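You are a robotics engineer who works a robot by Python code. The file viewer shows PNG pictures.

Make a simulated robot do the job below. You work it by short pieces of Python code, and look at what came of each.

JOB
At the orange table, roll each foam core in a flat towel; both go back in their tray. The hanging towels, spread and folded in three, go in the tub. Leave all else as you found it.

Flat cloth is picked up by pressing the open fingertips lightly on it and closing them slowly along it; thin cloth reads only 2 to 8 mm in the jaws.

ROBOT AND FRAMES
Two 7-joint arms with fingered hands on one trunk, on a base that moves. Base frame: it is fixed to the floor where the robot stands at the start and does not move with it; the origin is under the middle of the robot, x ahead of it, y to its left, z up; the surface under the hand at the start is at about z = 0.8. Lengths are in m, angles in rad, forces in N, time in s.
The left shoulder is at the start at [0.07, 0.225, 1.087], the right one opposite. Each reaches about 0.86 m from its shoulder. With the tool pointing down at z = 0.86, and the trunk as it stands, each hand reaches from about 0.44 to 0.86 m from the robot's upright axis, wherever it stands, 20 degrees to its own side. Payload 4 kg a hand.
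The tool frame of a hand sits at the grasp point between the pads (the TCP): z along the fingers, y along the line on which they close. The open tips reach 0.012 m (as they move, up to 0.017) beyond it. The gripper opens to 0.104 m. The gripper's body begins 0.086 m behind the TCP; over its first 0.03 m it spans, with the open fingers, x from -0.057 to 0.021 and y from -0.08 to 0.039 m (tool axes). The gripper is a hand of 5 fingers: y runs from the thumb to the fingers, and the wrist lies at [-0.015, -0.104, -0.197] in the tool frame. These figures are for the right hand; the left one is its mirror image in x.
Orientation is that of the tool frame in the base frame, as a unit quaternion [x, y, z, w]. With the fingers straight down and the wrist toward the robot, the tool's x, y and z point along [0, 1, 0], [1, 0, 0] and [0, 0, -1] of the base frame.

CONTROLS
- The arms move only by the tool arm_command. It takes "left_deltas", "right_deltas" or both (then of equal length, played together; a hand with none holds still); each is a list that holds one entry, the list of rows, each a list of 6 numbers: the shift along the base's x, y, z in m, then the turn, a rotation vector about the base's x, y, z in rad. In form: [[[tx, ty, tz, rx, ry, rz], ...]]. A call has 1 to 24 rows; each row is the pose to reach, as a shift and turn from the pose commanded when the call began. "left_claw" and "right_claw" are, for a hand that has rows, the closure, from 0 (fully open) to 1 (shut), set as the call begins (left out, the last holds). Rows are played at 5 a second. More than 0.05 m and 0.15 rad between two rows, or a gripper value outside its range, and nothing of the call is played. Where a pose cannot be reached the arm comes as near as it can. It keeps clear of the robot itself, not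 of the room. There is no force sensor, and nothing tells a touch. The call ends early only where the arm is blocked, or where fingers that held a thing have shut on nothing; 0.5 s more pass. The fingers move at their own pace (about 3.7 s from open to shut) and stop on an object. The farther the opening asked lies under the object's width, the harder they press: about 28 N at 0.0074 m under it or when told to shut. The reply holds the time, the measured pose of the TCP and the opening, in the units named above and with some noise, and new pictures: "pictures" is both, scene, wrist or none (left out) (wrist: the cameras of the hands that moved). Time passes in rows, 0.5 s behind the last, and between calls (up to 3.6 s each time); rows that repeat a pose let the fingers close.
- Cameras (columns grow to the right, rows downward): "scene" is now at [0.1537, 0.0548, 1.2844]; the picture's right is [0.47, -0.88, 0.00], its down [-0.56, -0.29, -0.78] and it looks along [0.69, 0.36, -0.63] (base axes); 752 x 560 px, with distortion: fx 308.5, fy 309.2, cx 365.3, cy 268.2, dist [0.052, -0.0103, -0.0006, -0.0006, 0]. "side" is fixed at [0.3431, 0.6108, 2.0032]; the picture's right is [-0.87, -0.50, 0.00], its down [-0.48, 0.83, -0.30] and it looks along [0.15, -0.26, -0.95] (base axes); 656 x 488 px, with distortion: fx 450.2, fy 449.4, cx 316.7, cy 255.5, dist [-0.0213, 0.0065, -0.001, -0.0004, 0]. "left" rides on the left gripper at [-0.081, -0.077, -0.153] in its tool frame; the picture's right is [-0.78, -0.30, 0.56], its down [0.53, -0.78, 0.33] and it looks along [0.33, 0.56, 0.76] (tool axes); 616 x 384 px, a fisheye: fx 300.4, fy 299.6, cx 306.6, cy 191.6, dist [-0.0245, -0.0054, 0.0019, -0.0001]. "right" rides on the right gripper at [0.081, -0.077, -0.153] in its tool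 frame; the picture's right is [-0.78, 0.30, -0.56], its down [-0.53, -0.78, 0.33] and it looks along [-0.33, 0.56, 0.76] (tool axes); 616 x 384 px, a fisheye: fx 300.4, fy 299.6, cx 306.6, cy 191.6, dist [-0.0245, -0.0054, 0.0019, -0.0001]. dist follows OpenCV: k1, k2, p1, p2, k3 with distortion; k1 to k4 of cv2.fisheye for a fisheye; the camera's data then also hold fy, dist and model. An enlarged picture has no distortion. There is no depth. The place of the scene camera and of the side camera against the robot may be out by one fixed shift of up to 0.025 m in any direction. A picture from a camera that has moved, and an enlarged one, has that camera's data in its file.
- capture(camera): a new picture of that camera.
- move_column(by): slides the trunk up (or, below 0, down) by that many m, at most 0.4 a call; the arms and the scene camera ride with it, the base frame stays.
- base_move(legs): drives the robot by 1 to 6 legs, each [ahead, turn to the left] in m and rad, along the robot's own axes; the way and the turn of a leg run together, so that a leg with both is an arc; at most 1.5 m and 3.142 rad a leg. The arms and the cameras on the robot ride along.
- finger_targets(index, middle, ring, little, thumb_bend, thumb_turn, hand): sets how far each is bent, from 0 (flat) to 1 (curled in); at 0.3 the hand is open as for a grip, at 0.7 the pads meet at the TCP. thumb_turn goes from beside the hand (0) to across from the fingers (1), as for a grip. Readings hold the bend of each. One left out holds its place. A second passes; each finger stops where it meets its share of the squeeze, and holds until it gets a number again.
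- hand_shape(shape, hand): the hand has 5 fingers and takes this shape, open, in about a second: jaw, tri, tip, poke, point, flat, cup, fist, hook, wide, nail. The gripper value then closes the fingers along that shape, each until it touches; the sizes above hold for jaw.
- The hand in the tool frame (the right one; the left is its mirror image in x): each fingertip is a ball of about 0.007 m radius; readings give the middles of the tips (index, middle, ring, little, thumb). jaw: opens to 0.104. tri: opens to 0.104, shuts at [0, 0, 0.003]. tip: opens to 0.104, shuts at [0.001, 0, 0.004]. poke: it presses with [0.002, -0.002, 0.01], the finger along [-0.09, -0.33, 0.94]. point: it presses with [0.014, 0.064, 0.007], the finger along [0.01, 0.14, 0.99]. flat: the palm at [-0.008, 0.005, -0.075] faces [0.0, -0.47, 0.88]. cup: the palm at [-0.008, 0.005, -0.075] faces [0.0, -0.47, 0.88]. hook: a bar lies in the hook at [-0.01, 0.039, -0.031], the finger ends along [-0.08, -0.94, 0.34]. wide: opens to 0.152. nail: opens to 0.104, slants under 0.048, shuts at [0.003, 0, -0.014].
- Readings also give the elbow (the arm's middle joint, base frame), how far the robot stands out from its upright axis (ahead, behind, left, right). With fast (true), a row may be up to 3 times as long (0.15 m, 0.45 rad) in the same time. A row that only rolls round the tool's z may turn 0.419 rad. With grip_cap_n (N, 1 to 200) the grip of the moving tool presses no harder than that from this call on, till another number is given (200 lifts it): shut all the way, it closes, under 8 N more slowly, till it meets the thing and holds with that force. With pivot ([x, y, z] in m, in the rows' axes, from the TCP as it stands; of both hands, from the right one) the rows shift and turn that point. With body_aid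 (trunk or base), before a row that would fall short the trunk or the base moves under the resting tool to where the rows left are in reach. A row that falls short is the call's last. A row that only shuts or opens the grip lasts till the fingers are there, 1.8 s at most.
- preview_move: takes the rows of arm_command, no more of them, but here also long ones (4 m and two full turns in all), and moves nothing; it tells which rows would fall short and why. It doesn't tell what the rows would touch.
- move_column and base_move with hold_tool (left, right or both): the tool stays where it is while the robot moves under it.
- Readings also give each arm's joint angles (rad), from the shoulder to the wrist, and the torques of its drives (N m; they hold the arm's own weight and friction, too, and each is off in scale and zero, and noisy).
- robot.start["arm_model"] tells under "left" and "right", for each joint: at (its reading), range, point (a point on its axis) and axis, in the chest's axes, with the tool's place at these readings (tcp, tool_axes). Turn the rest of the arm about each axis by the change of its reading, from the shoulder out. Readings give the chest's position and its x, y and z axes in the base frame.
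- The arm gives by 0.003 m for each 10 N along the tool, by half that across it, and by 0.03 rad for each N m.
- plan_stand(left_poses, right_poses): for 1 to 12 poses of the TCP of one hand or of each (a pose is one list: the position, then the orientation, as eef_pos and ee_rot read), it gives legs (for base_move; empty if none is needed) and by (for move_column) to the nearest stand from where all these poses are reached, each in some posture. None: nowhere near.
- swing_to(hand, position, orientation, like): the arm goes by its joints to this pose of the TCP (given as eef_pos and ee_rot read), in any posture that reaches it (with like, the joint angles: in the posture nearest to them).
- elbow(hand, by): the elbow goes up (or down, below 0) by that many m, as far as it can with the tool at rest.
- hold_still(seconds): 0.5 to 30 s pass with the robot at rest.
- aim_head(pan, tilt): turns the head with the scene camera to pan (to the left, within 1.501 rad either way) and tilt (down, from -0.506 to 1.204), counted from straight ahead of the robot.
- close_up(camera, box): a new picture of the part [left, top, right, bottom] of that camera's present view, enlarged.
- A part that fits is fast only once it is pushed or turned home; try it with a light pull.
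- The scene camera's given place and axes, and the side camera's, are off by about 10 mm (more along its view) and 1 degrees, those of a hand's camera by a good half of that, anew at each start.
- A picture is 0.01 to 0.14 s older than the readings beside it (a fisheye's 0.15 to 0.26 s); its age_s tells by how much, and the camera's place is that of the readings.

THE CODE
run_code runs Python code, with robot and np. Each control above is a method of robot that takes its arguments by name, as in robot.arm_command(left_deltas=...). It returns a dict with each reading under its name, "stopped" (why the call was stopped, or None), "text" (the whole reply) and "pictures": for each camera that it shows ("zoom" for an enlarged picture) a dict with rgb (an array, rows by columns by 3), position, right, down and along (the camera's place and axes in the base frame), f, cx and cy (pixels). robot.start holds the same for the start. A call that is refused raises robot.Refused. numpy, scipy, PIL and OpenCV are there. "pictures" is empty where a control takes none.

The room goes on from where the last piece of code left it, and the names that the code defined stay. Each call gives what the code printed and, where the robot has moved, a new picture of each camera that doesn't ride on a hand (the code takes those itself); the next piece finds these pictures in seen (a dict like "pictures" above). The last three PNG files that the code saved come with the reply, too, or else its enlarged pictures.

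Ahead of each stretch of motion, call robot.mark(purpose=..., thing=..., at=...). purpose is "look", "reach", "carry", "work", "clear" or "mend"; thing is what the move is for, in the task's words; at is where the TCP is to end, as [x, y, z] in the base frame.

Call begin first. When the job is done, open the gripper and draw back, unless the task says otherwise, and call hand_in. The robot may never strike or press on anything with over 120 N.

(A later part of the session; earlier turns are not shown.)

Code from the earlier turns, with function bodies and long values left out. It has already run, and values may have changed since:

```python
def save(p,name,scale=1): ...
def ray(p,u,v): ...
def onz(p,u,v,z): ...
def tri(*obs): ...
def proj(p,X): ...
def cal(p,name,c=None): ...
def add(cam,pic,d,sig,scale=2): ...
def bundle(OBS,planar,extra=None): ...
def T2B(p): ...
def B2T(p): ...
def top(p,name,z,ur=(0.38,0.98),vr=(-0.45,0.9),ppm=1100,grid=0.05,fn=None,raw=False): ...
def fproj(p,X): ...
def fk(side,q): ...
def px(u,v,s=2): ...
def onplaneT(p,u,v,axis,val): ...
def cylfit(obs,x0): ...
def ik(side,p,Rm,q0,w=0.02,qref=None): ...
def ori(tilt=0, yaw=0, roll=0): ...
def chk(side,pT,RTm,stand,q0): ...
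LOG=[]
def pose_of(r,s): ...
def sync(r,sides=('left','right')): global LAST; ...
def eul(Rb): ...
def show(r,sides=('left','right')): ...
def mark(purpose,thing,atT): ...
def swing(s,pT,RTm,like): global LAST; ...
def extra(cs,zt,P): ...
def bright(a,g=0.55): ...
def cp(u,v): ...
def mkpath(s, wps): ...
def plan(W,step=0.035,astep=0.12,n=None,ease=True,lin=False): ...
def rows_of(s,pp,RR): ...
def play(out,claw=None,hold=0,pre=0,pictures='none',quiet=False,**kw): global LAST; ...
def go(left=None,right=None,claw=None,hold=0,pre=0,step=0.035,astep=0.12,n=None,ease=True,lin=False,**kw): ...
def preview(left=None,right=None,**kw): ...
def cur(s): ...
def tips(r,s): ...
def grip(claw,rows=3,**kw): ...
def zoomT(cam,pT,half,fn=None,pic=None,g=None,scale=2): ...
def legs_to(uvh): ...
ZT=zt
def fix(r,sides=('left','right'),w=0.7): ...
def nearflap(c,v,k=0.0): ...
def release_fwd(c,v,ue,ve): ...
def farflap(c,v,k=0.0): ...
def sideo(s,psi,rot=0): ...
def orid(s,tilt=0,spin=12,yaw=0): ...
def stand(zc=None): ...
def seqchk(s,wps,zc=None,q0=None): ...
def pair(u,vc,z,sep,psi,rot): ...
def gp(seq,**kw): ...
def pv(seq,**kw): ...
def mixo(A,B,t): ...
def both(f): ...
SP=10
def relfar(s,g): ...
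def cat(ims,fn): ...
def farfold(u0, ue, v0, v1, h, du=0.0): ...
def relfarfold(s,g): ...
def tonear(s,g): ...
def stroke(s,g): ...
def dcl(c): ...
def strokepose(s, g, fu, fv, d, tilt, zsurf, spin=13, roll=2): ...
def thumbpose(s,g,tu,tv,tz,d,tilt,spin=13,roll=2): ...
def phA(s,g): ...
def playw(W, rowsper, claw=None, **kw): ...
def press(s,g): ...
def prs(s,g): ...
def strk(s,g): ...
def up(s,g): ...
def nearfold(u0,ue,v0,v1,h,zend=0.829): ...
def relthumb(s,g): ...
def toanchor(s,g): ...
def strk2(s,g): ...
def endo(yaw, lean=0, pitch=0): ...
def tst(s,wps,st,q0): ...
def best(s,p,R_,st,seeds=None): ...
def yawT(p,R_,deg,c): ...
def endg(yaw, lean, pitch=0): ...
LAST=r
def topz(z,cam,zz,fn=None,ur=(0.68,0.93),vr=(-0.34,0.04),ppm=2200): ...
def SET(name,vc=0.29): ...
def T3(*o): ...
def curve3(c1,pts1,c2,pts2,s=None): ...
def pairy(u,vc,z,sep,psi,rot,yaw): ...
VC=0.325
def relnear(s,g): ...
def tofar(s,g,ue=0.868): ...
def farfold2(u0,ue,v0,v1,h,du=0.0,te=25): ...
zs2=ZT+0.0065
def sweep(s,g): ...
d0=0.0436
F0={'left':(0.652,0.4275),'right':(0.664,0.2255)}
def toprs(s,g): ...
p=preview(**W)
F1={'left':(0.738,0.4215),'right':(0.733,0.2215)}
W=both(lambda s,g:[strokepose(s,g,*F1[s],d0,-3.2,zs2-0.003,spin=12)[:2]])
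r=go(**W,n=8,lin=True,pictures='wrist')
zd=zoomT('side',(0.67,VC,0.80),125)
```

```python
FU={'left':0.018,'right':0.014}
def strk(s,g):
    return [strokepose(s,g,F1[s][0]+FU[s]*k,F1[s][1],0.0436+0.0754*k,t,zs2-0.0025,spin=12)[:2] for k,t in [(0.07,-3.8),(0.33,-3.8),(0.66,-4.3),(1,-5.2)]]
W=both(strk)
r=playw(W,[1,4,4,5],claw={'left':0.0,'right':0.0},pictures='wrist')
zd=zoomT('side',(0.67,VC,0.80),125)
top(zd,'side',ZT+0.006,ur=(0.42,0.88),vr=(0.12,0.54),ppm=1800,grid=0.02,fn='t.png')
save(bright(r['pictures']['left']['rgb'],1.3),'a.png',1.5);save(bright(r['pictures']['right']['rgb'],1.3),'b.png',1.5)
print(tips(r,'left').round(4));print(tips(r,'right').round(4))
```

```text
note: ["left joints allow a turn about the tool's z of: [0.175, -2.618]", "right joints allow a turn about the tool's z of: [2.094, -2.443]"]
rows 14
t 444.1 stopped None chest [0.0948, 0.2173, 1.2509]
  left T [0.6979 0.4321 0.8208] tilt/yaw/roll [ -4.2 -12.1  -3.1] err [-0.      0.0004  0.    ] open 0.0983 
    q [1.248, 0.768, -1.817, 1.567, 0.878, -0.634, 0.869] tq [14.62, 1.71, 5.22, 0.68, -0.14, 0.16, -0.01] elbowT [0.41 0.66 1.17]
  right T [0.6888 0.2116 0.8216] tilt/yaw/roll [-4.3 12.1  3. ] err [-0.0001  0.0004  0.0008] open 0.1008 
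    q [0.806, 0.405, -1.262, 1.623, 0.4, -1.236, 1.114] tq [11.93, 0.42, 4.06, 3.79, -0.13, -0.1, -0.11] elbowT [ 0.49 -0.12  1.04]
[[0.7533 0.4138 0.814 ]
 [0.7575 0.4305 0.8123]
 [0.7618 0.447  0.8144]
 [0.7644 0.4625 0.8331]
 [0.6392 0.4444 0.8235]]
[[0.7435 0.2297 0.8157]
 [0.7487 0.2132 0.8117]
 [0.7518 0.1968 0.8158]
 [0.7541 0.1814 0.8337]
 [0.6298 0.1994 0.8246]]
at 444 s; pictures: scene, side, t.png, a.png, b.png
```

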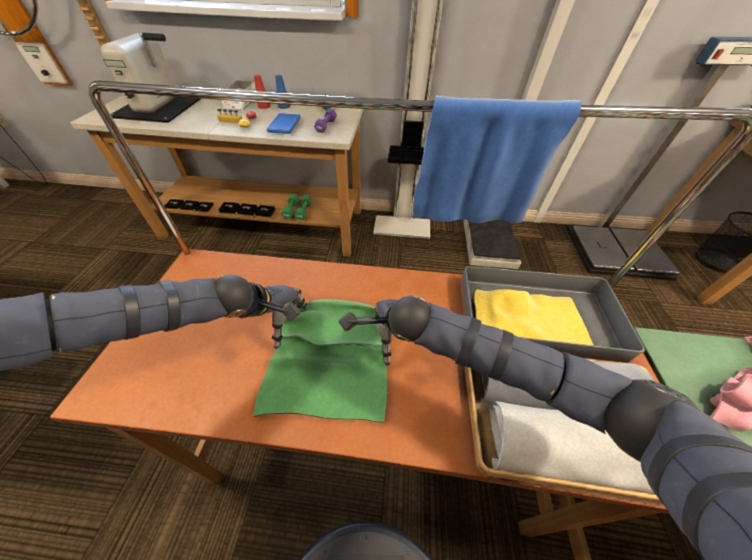

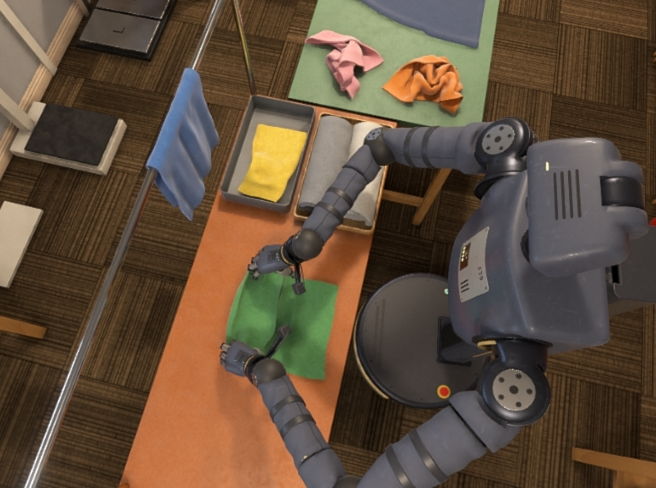

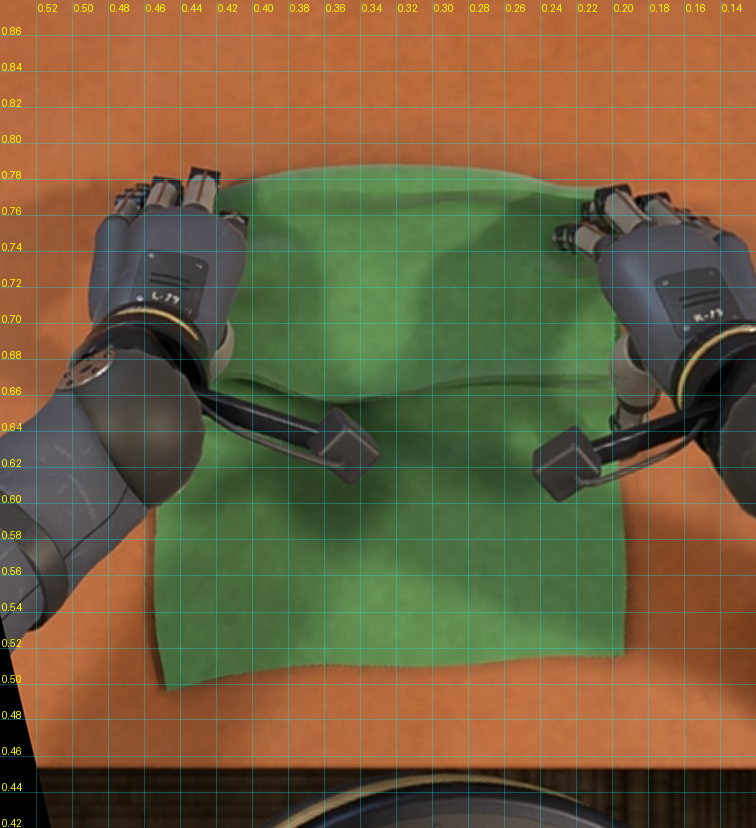

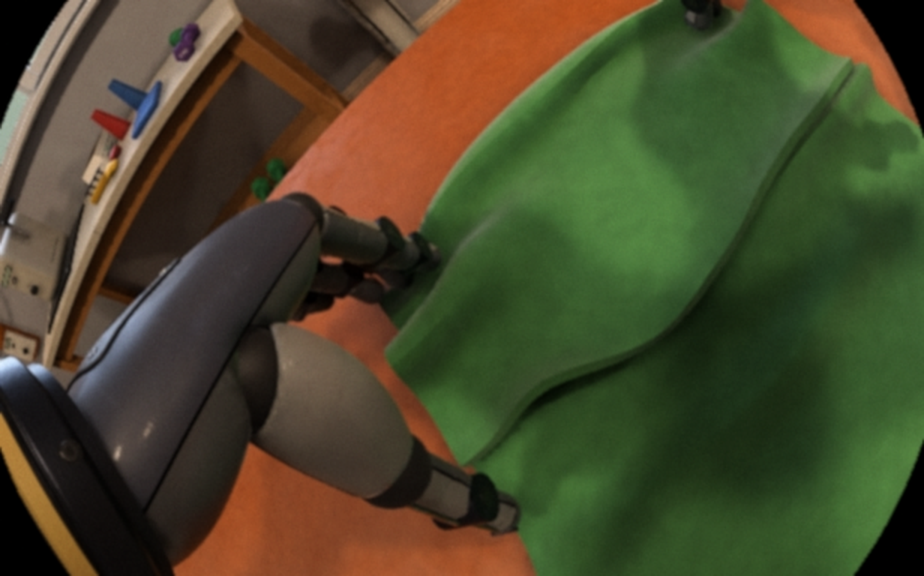

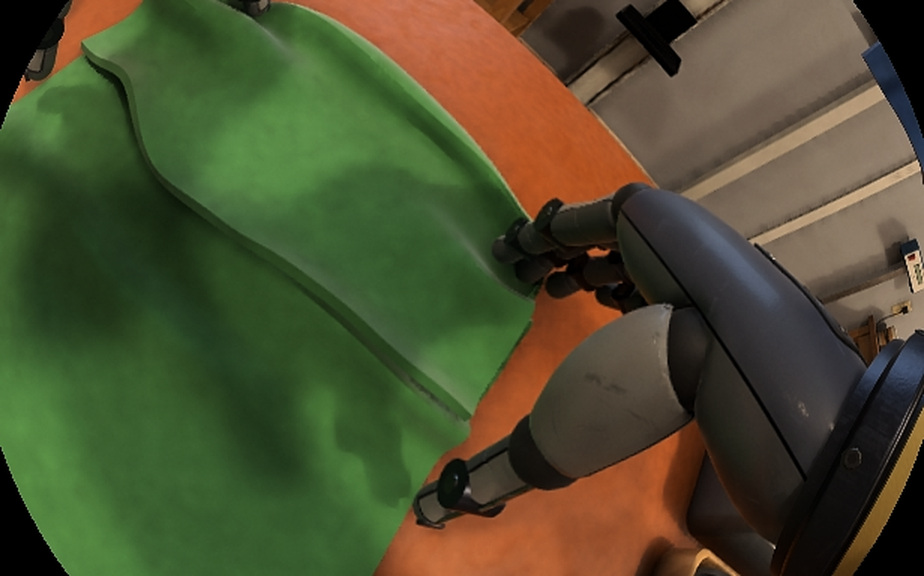

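```python
vn=0.3245;hs=0.104
def up(s,g):
    p,R_=cur(s);return [(p+[-0.001,0,0.016],R_),(p+[-0.035,0,0.04],orid(s,-2,12)),((0.56,vn+g*hs,0.852),orid(s,0,SP))]
W=both(up)
mark('reach','green towel, near edge',(0.535,vn-hs,0.8125))
r=go(**W,n=10,claw={'left':0.68,'right':0.68},pictures='wrist')
zd=zoomT('side',(0.67,VC,0.80),125)
top(zd,'side',ZT+0.006,ur=(0.44,0.88),vr=(0.12,0.54),ppm=1800,grid=0.02,fn='t.png')
save(bright(r['pictures']['left']['rgb'],1.3),'a.png',1.5);save(bright(r['pictures']['right']['rgb'],1.3),'b.png',1.5)
```

```text
note: ["left joints allow a turn about the tool's z of: [0.698, -1.92]", "right joints allow a turn about the tool's z of: [0.524, -4.363]"]
rows 10
t 446.5 stopped None chest [0.0951, 0.2175, 1.2509]
  left T [0.5596 0.4288 0.852 ] tilt/yaw/roll [  0.  -10.1   0.2] err [-0.0004  0.0003  0.    ] open 0.0347 
    q [1.105, 1.072, -1.78, 2.166, 0.347, -0.908, 1.269] tq [10.33, 3.35, 5.67, 2.98, -0.45, 0.24, -0.03] elbowT [0.32 0.71 1.17]
  right T [0.5595 0.2202 0.8518] tilt/yaw/roll [ 0.1 10.3 -0.1] err [-0.0005 -0.0003 -0.0002] open 0.0335 
    q [0.698, 0.407, -1.403, 2.053, 0.122, -1.621, 1.375] tq [9.84, -0.78, 3.99, 5.0, -0.68, -0.06, 0.02] elbowT [ 0.46 -0.12  1.01]
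at 447 s; pictures: scene, side, t.png, a.png, b.png
```

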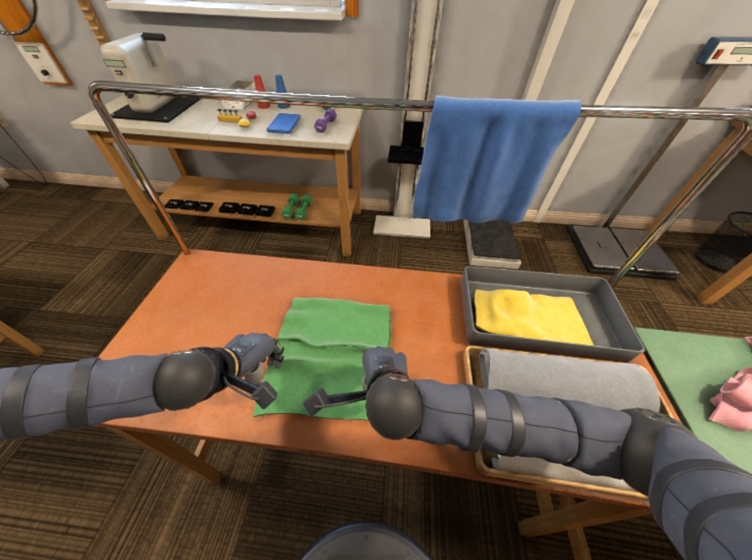

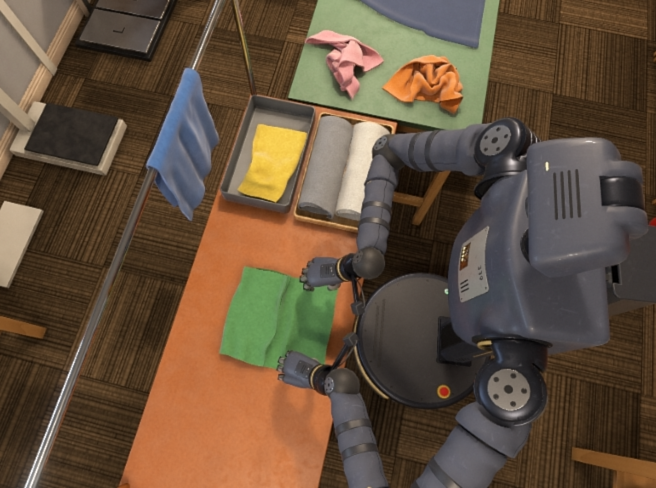

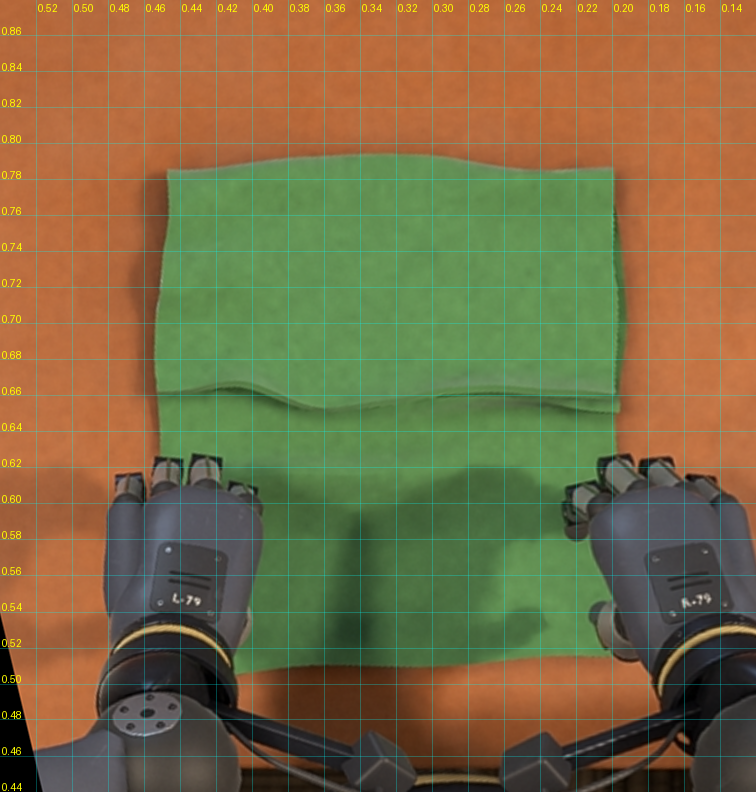

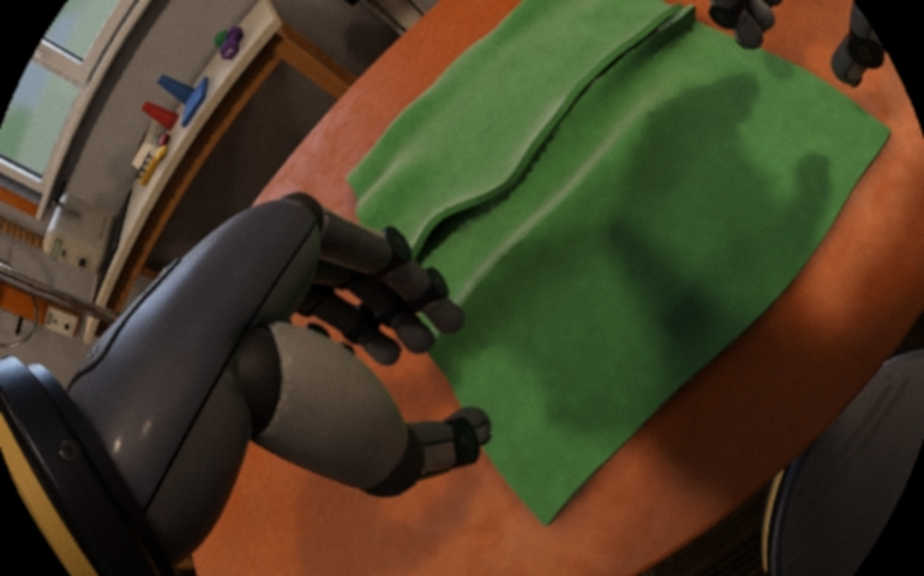

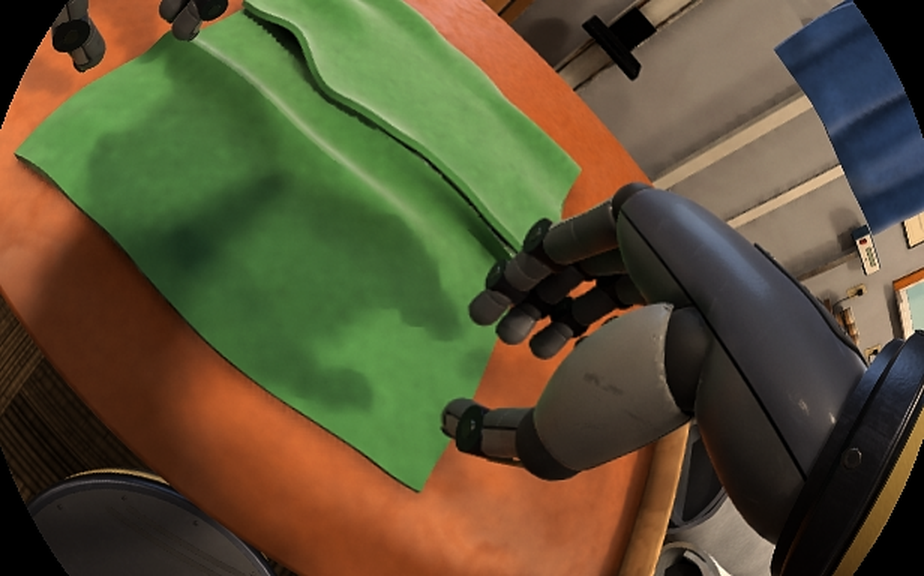

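```python
i1=top(r['pictures']['left'],'left',ZT+0.0035,ur=(0.47,0.62),vr=(0.33,0.50),ppm=4000,grid=0.01)
i2=top(r['pictures']['right'],'right',ZT+0.0035,ur=(0.47,0.62),vr=(0.15,0.32),ppm=4000,grid=0.01)
cat([i1,i2],'w.png')
zoomT('scene',(0.70,VC,0.81),75,'a.png',scale=1.5,g=1.2)
```

```text
at 447 s; pictures: w.png, a.png
```

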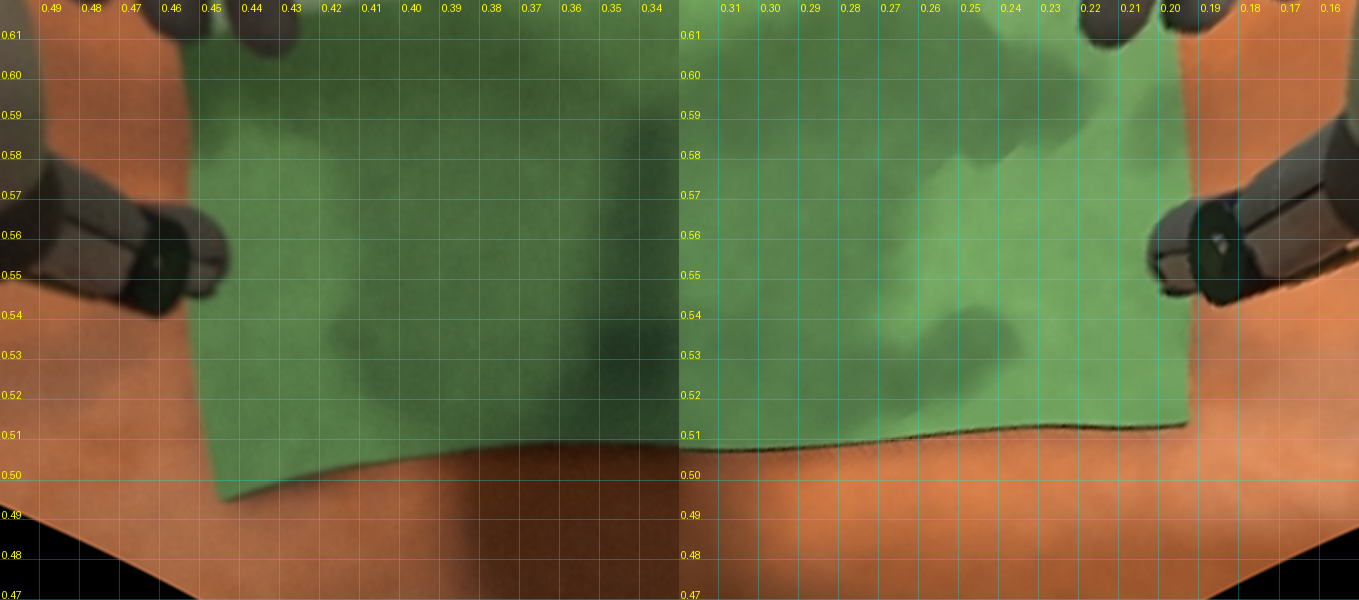

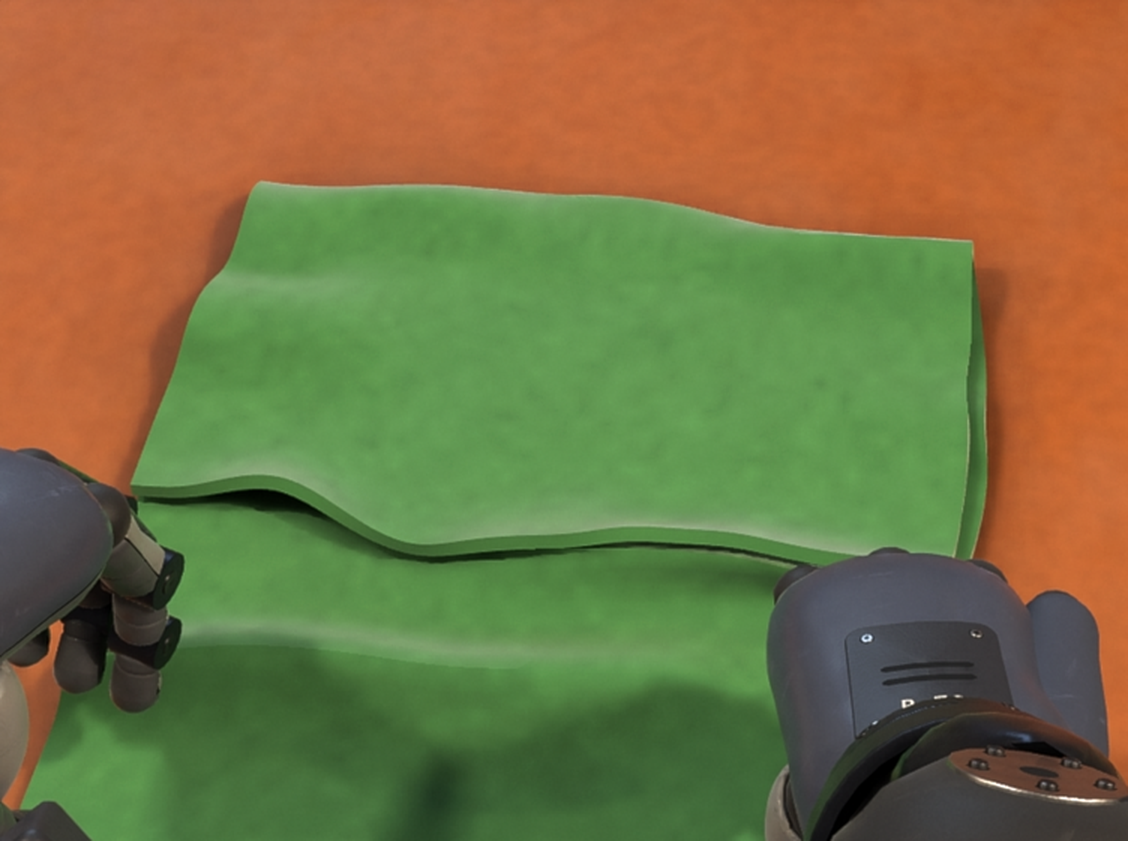

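```python
fix(LAST)
vn=0.3215;hs=0.1025;un={'left':0.527,'right':0.540}
r=go(**both(lambda s,g:[((un[s]+0.002,vn+g*hs,0.83),orid(s,1,SP)),((un[s],vn+g*hs,ZT+0.012),orid(s,1,SP))]),n=4)
print(tips(r,'left').round(4));print(tips(r,'right').round(4))
if not r['stopped']:
    r=go(**both(lambda s,g:[((un[s]-0.016,vn+g*(hs+0.002),ZT+0.012),orid(s,1,SP))]),claw={'left':1,'right':1},n=6,hold=1,ease=False,lin=True,pictures='wrist',grip_cap_n=12)
    zl=zoomT('left',cur('left')[0],90,'a.png',scale=1,g=1.4)
    zr=zoomT('right',cur('right')[0],90,'b.png',scale=1,g=1.4)
    zd=zoomT('side',(0.67,VC,0.80),125)
    top(zd,'side',ZT+0.006,ur=(0.44,0.88),vr=(0.12,0.54),ppm=1800,grid=0.02,fn='t.png')
```

```text
note: ["left joints allow a turn about the tool's z of: [0.873, -1.92]", "right joints allow a turn about the tool's z of: [0.698, -1.396]"]
rows 4
t 447.8 stopped None chest [0.0944, 0.217, 1.2517]
  left T [0.5274 0.424  0.814 ] tilt/yaw/roll [  0.9 -10.    0.4] err [ 0.0004 -0.      0.0016] open 0.0353 
    q [0.976, 1.065, -1.817, 2.164, 0.122, -0.902, 1.396] tq [7.43, 3.35, 3.8, 3.09, -0.31, 0.08, 0.03] elbowT [0.31 0.71 1.15]
  right T [0.5397 0.2194 0.8142] tilt/yaw/roll [ 1.  10.3 -0.1] err [-0.0003  0.0004  0.0018] open 0.0335 
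    q [0.623, 0.41, -1.466, 2.009, 0.005, -1.559, 1.426] tq [7.41, 0.14, 2.3, 4.37, -0.21, -0.11, -0.02] elbowT [ 0.44 -0.12  1.  ]
[[0.5493 0.415  0.8103]
 [0.5533 0.4311 0.8115]
 [0.557  0.4473 0.8132]
 [0.5616 0.4618 0.8272]
 [0.5029 0.4279 0.8101]]
[[0.5623 0.2292 0.8105]
 [0.565  0.2135 0.8111]
 [0.568  0.1969 0.8151]
 [0.5726 0.1827 0.827 ]
 [0.5174 0.2155 0.8114]]
note: ["left joints allow a turn about the tool's z of: [0.873, -1.92]", "right joints allow a turn about the tool's z of: [0.873, -1.571]"]
rows 7
t 449.7 stopped None chest [0.0946, 0.2169, 1.2508]
  left T [0.5124 0.4243 0.8154] tilt/yaw/roll [  1.2 -10.3   0.2] err [ 0.0014 -0.0017  0.003 ] open 0.0 
    q [0.946, 1.096, -1.817, 2.208, 0.075, -0.915, 1.414] tq [5.91, 6.06, 2.07, 1.99, 0.04, -0.6, -0.12] elbowT [0.3  0.71 1.15]
  right T [0.5243 0.2191 0.8153] tilt/yaw/roll [ 1.1 10.3  0.2] err [0.0003 0.0021 0.0029] open 0.0 
    q [0.614, 0.412, -1.496, 2.046, -0.016, -1.59, 1.452] tq [6.17, 1.32, 1.34, 3.67, 0.13, -0.83, -0.19] elbowT [ 0.44 -0.13  1.  ]
at 450 s; pictures: scene, side, a.png, b.png, t.png
```

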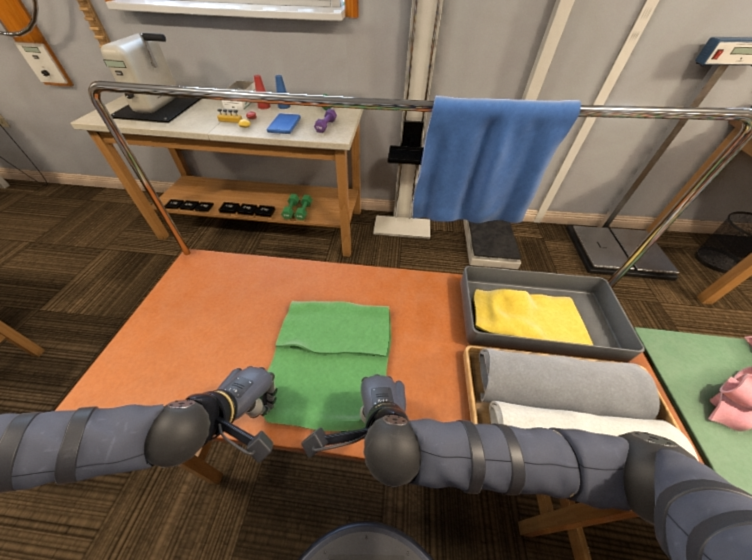

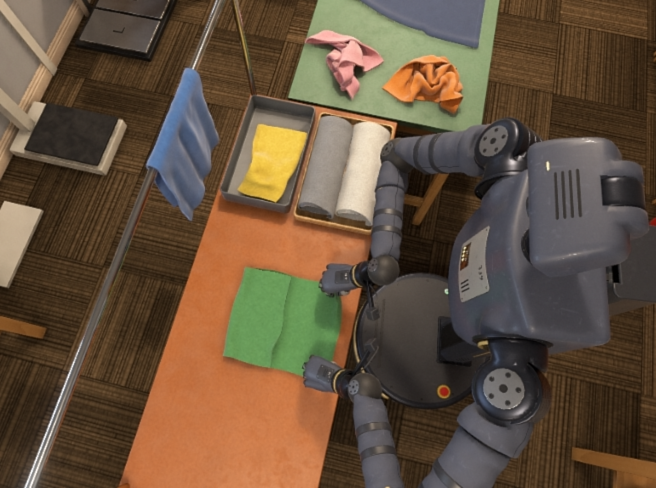

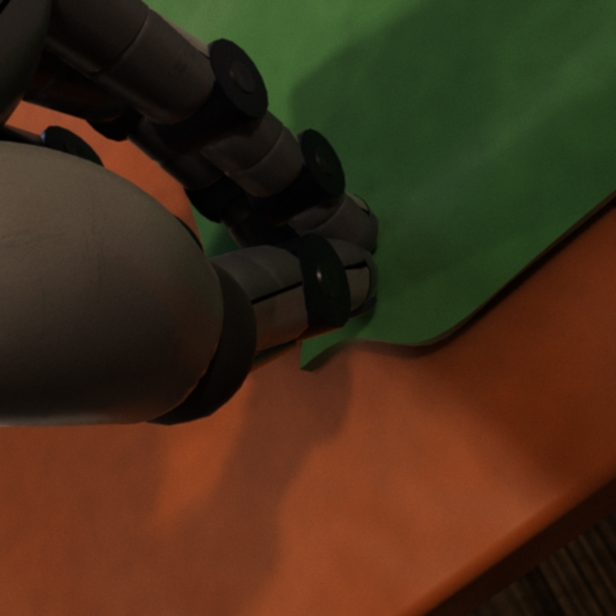

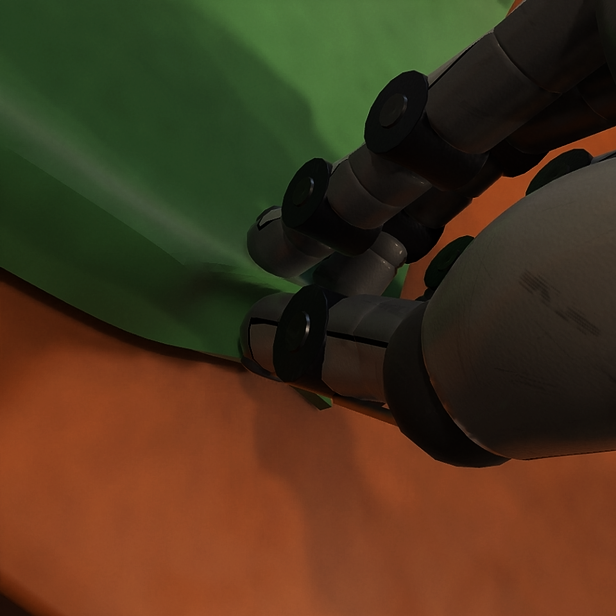

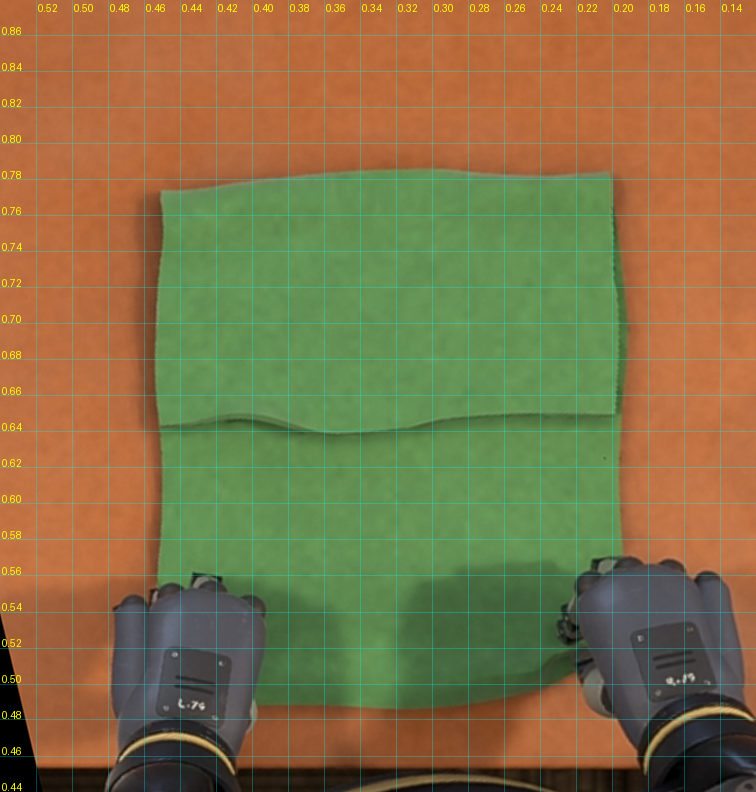

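```python
u0={s:cur(s)[0][0] for s in ('left','right')};ue={'left':0.724,'right':0.732}
mark('work','green towel, fold the near third over',(ue['right'],vn-hs,0.829))
r=go(**both(lambda s,g:[((u0[s]+0.008,vn+g*(hs+0.001),0.847),orid(s,0,SP))]),n=3,ease=False)
zl=zoomT('left',cur('left')[0],110,'a.png',scale=1,g=1.4)
zr=zoomT('right',cur('right')[0],110,'b.png',scale=1,g=1.4)
zd=zoomT('side',(0.67,VC,0.80),125)
top(zd,'side',ZT+0.006,ur=(0.44,0.88),vr=(0.12,0.54),ppm=1800,grid=0.02,fn='t.png')
```

```text
note: ["left joints allow a turn about the tool's z of: [0.873, -1.745]", "right joints allow a turn about the tool's z of: [0.524, -4.538]"]
rows 3
t 451.2 stopped None chest [0.0953, 0.2175, 1.2501]
  left T [0.5189 0.425  0.8466] tilt/yaw/roll [ -0.  -10.1   0. ] err [-0.0001 -0.     -0.0004] open 0.0 
    q [1.051, 1.122, -1.819, 2.269, 0.222, -0.948, 1.346] tq [8.75, 4.38, 5.16, 3.83, -0.49, 0.08, -0.04] elbowT [0.3  0.72 1.17]
  right T [0.5318 0.218  0.8463] tilt/yaw/roll [-0.1 10.1 -0.2] err [-0.0002  0.     -0.0007] open 0.0 
    q [0.651, 0.405, -1.433, 2.103, 0.068, -1.669, 1.401] tq [10.13, -1.0, 4.11, 4.89, -0.63, -0.09, -0.08] elbowT [ 0.45 -0.12  1.  ]
at 451 s; pictures: scene, side, a.png, b.png, t.png
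```

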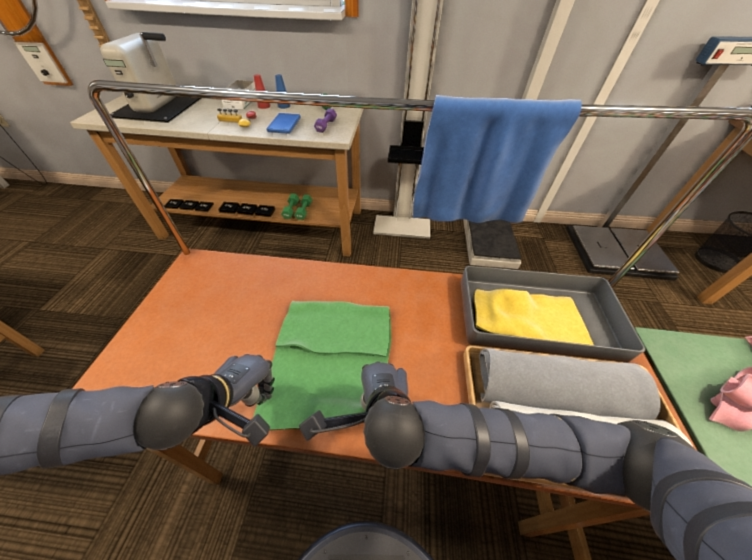

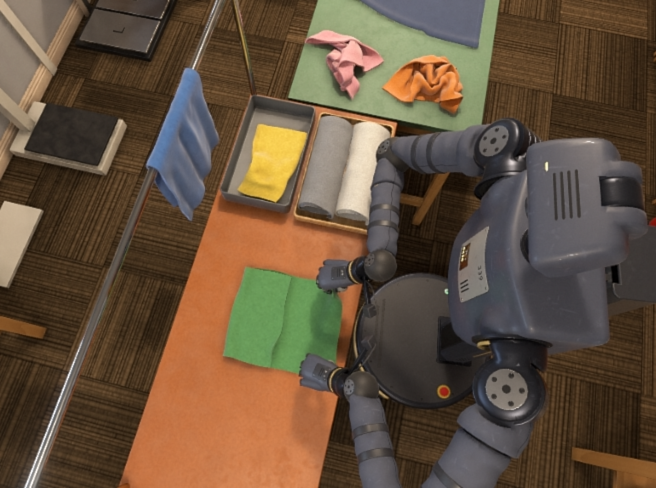

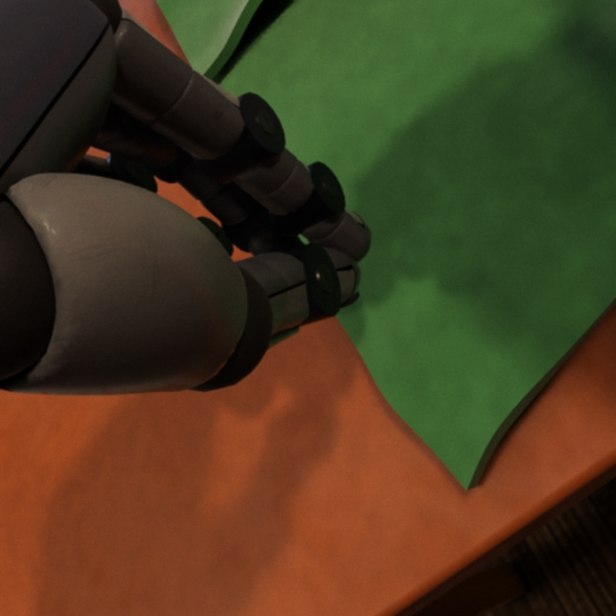

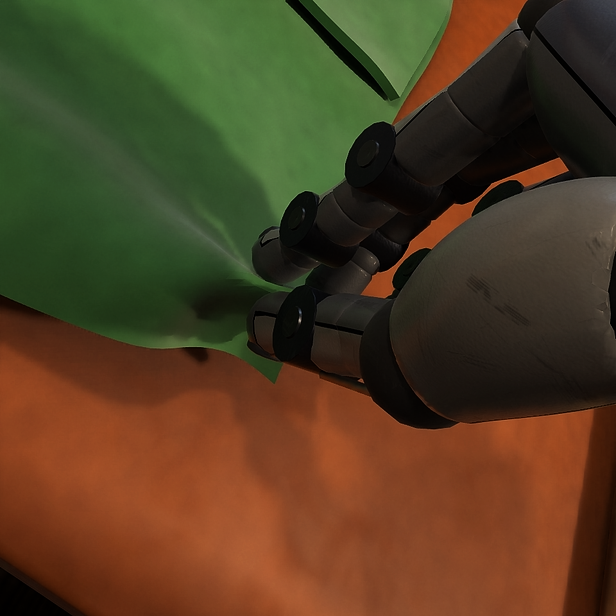

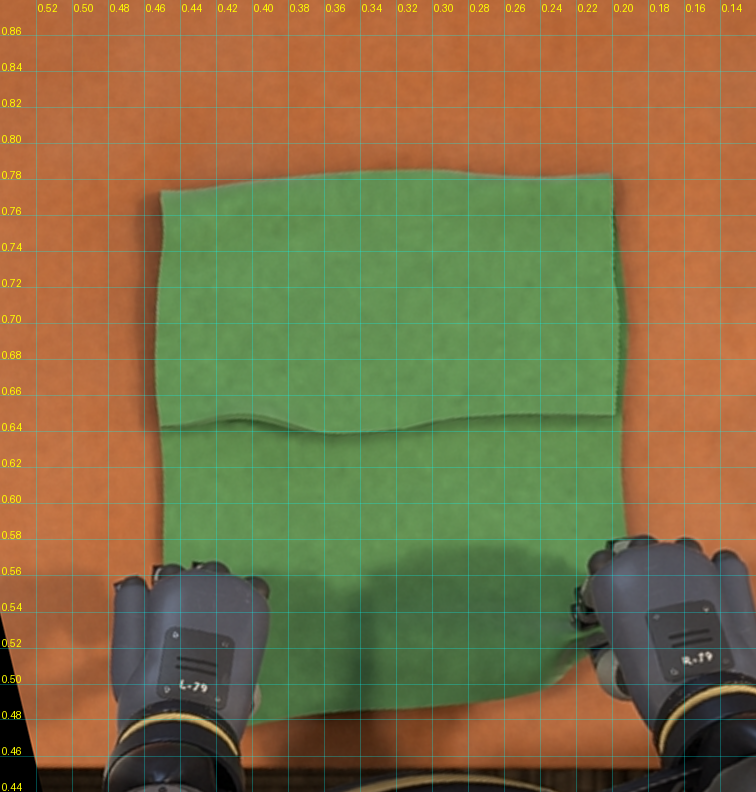

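```python
pl=robot.capture(camera='left')['pictures']['left']
top(pl,'left',ZT+0.0035,ur=(0.44,0.60),vr=(0.32,0.50),ppm=4000,grid=0.01,fn='w.png')
print(LOG[-3]['left_bend'],LOG[-2]['left_bend'],LOG[-2]['right_bend'])
```

```text
[0.58, 0.58, 0.57, 0.57, 0.56, 1.0] [0.71, 0.67, 0.72, 0.72, 0.7, 1.0] [0.68, 0.7, 0.72, 0.72, 0.7, 1.0]
at 451 s; pictures: w.png
```

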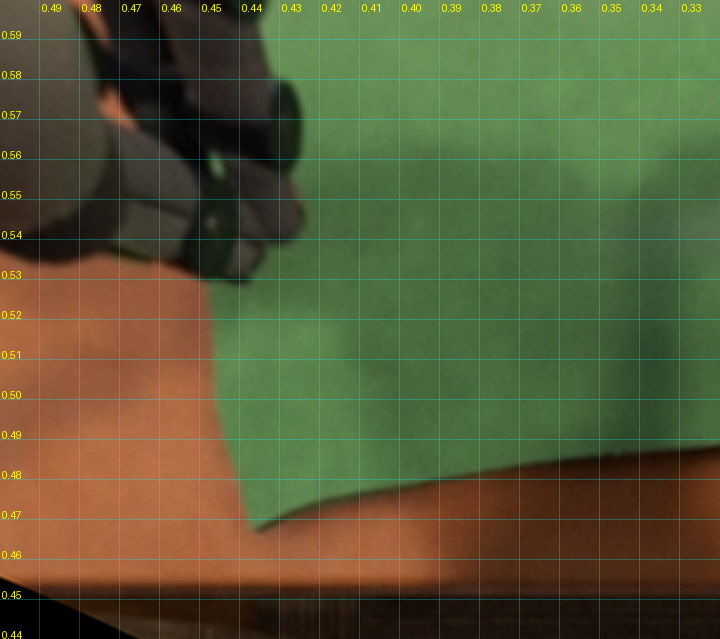

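```python
mark('mend','green towel, near left corner',(0.508,0.417,0.8125))
R_=orid('left',0.5,SP)
r=go(left=[((0.512,0.420,0.838),R_),((0.508,0.417,0.826),R_)],claw={'left':0.62},n=6,ease=False)
r=go(left=[((0.508,0.417,ZT+0.012),R_)],n=2,ease=False)
print(tips(r,'left').round(4))
if not r['stopped']:
    r=go(left=[((0.522,0.416,ZT+0.012),R_)],claw={'left':1},n=7,hold=1,ease=False,lin=True,grip_cap_n=12)
    print(r['left_bend'])
    zl=zoomT('left',cur('left')[0],90,'a.png',scale=1,g=1.4)
    zr=zoomT('right',cur('left')[0],50,'b.png',scale=1,g=1.4)
```

```text
note: ["left joints allow a turn about the tool's z of: [0.873, -1.745]"]
rows 6
t 452.9 stopped None chest [0.0954, 0.2176, 1.2501]
  left T [0.5085 0.4168 0.8253] tilt/yaw/roll [  0.4 -10.1   0.1] err [ 0.0005 -0.0002 -0.0007] open 0.04 
    q [0.974, 1.089, -1.822, 2.248, 0.115, -0.958, 1.403] tq [8.62, 3.97, 4.56, 3.88, -0.65, 0.11, 0.02] elbowT [0.3  0.71 1.15]
note: ["left joints allow a turn about the tool's z of: [0.873, -1.745]"]
rows 2
t 453.7 stopped None chest [0.0948, 0.2171, 1.2503]
  left T [0.5087 0.417  0.8143] tilt/yaw/roll [  0.6 -10.    0.1] err [0.0007 0.     0.0019] open 0.0406 
    q [0.946, 1.077, -1.82, 2.217, 0.082, -0.944, 1.421] tq [6.76, 3.62, 3.45, 2.84, -0.18, 0.13, 0.0] elbowT [0.3  0.71 1.14]
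[[0.5342 0.4065 0.8106]
 [0.5367 0.4229 0.8105]
 [0.541  0.4396 0.8141]
 [0.5447 0.4534 0.8262]
 [0.4808 0.4217 0.8109]]
note: ["left joints allow a turn about the tool's z of: [0.873, -1.92]"]
rows 8
t 455.8 stopped None chest [0.0949, 0.2168, 1.2502]
  left T [0.5227 0.4146 0.8151] tilt/yaw/roll [  0.6 -10.2   0.1] err [ 0.0007 -0.0014  0.0027] open 0.0 
    q [0.965, 1.052, -1.806, 2.185, 0.126, -0.934, 1.398] tq [7.37, 4.82, 2.34, 2.09, -0.02, -0.17, -0.09] elbowT [0.31 0.71 1.14]
[0.68, 0.71, 0.72, 0.72, 0.7, 1.0]
at 456 s; pictures: scene, side, a.png, b.png
```

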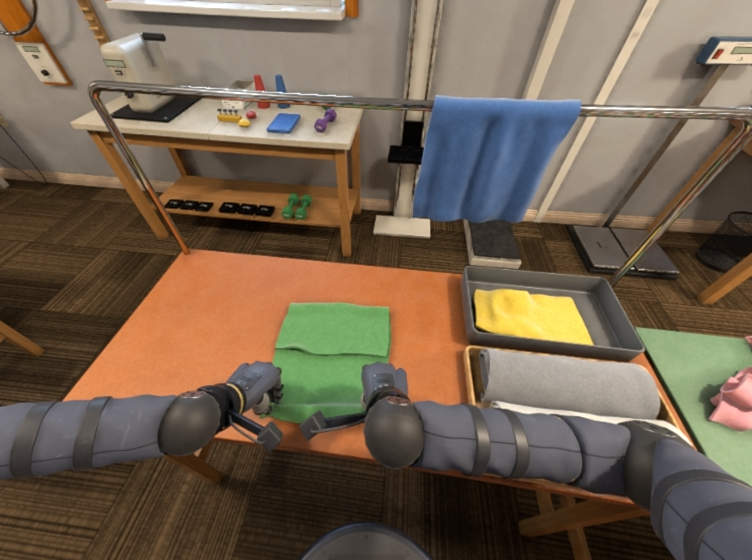

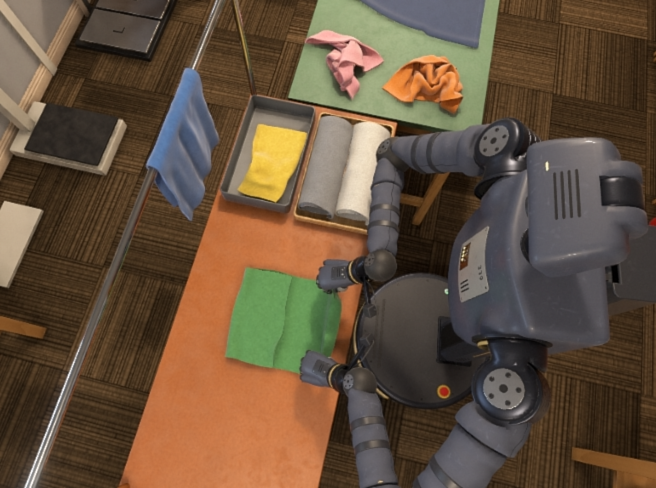

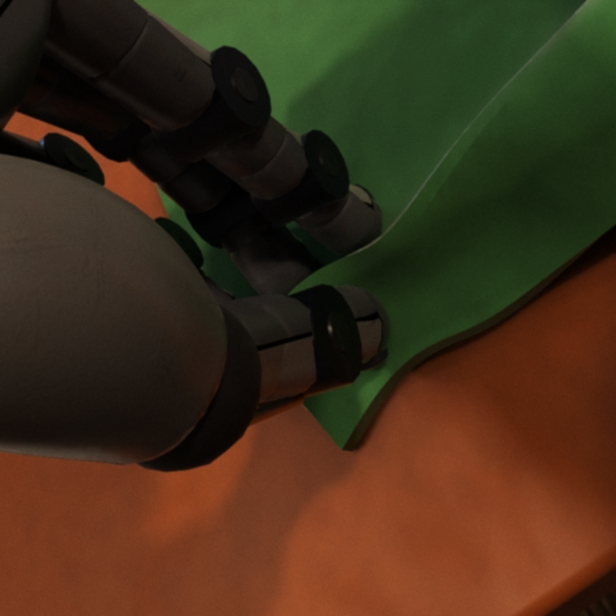

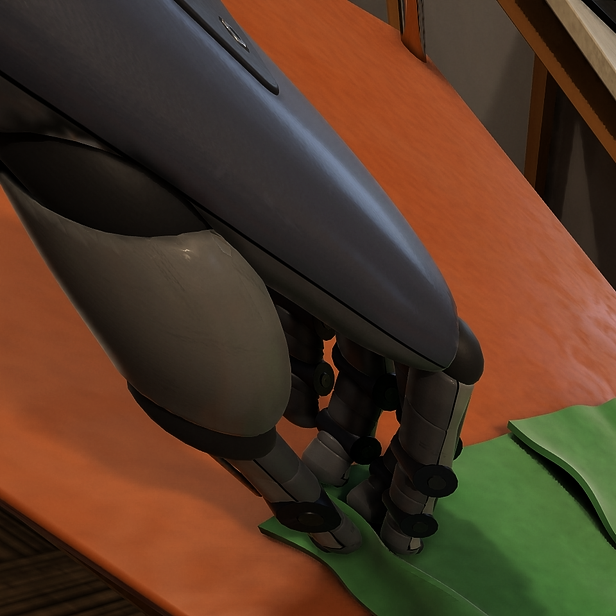

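```python
def nearfold2(ue,ve,zend=0.829):
    def f(s,g):
        u0,v0=0.527,cur(s)[0][1];d=ue[s]-u0
        P=[(cur(s)[0][0]+0.10*d,0.866,0,0.1),(u0+0.42*d,0.900,-4,0.45),(u0+0.81*d,0.881,-4,0.85),(ue[s]-0.003,0.846,-1,1),(ue[s],zend,0,1)]
        return [((u,v0+(ve[s]-v0)*k,z),orid(s,t,SP)) for u,z,t,k in P]
    return both(f)
W=nearfold2({'left':0.722,'right':0.731},{'left':0.424,'right':0.224})
p=preview(**W)
if 'every row' in p['text']:
    mark('work','green towel, fold the near third over',W['right'][-1][0])
    r=go(**W,step=0.024,astep=0.09,pictures='wrist')
    zd=zoomT('side',(0.69,VC,0.80),100)
    top(zd,'side',ZT+0.01,ur=(0.54,0.86),vr=(0.12,0.54),ppm=2000,grid=0.02,fn='t.png')
    save(bright(r['pictures']['left']['rgb'],1.3),'a.png',1.5);save(bright(r['pictures']['right']['rgb'],1.3),'b.png',1.5)
```

```text
every row is in reach
left fingertips at the last pose, as now bent (base frame): [[0.582, 0.602, 0.824], [0.578, 0.619, 0.824], [0.573, 0.636, 0.828], [0.574, 0.65, 0.841], [0.562, 0.608, 0.825]]
right fingertips at the last pose, as now bent (base frame): [[0.639, 0.426, 0.825], [0.649, 0.411, 0.824], [0.652, 0.393, 0.829], [0.661, 0.381, 0.841], [0.629, 0.414, 0.825]]
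note: ["left joints allow a turn about the tool's z of: [0.349, -2.618]", "right joints allow a turn about the tool's z of: [1.571, -2.094]"]
rows 14
t 459.1 stopped None chest [0.095, 0.2176, 1.2504]
  left T [0.7225 0.4242 0.8292] tilt/yaw/roll [  0.2 -10.2  -0.2] err [0.0005 0.0002 0.0002] open 0.0 
    q [1.21, 0.73, -1.747, 1.557, 0.707, -0.688, 0.983] tq [14.69, 2.36, 6.41, 1.46, -0.42, 0.2, 0.02] elbowT [0.41 0.65 1.16]
  right T [0.7307 0.2244 0.8286] tilt/yaw/roll [ 0.1 10.1 -0.1] err [-0.0003  0.0004 -0.0004] open 0.0 
    q [0.838, 0.314, -1.243, 1.491, 0.312, -1.232, 1.1] tq [13.91, -0.33, 4.23, 4.54, -0.48, 0.21, 0.02] elbowT [ 0.5  -0.09  1.04]
at 459 s; pictures: scene, side, t.png, a.png, b.png
```

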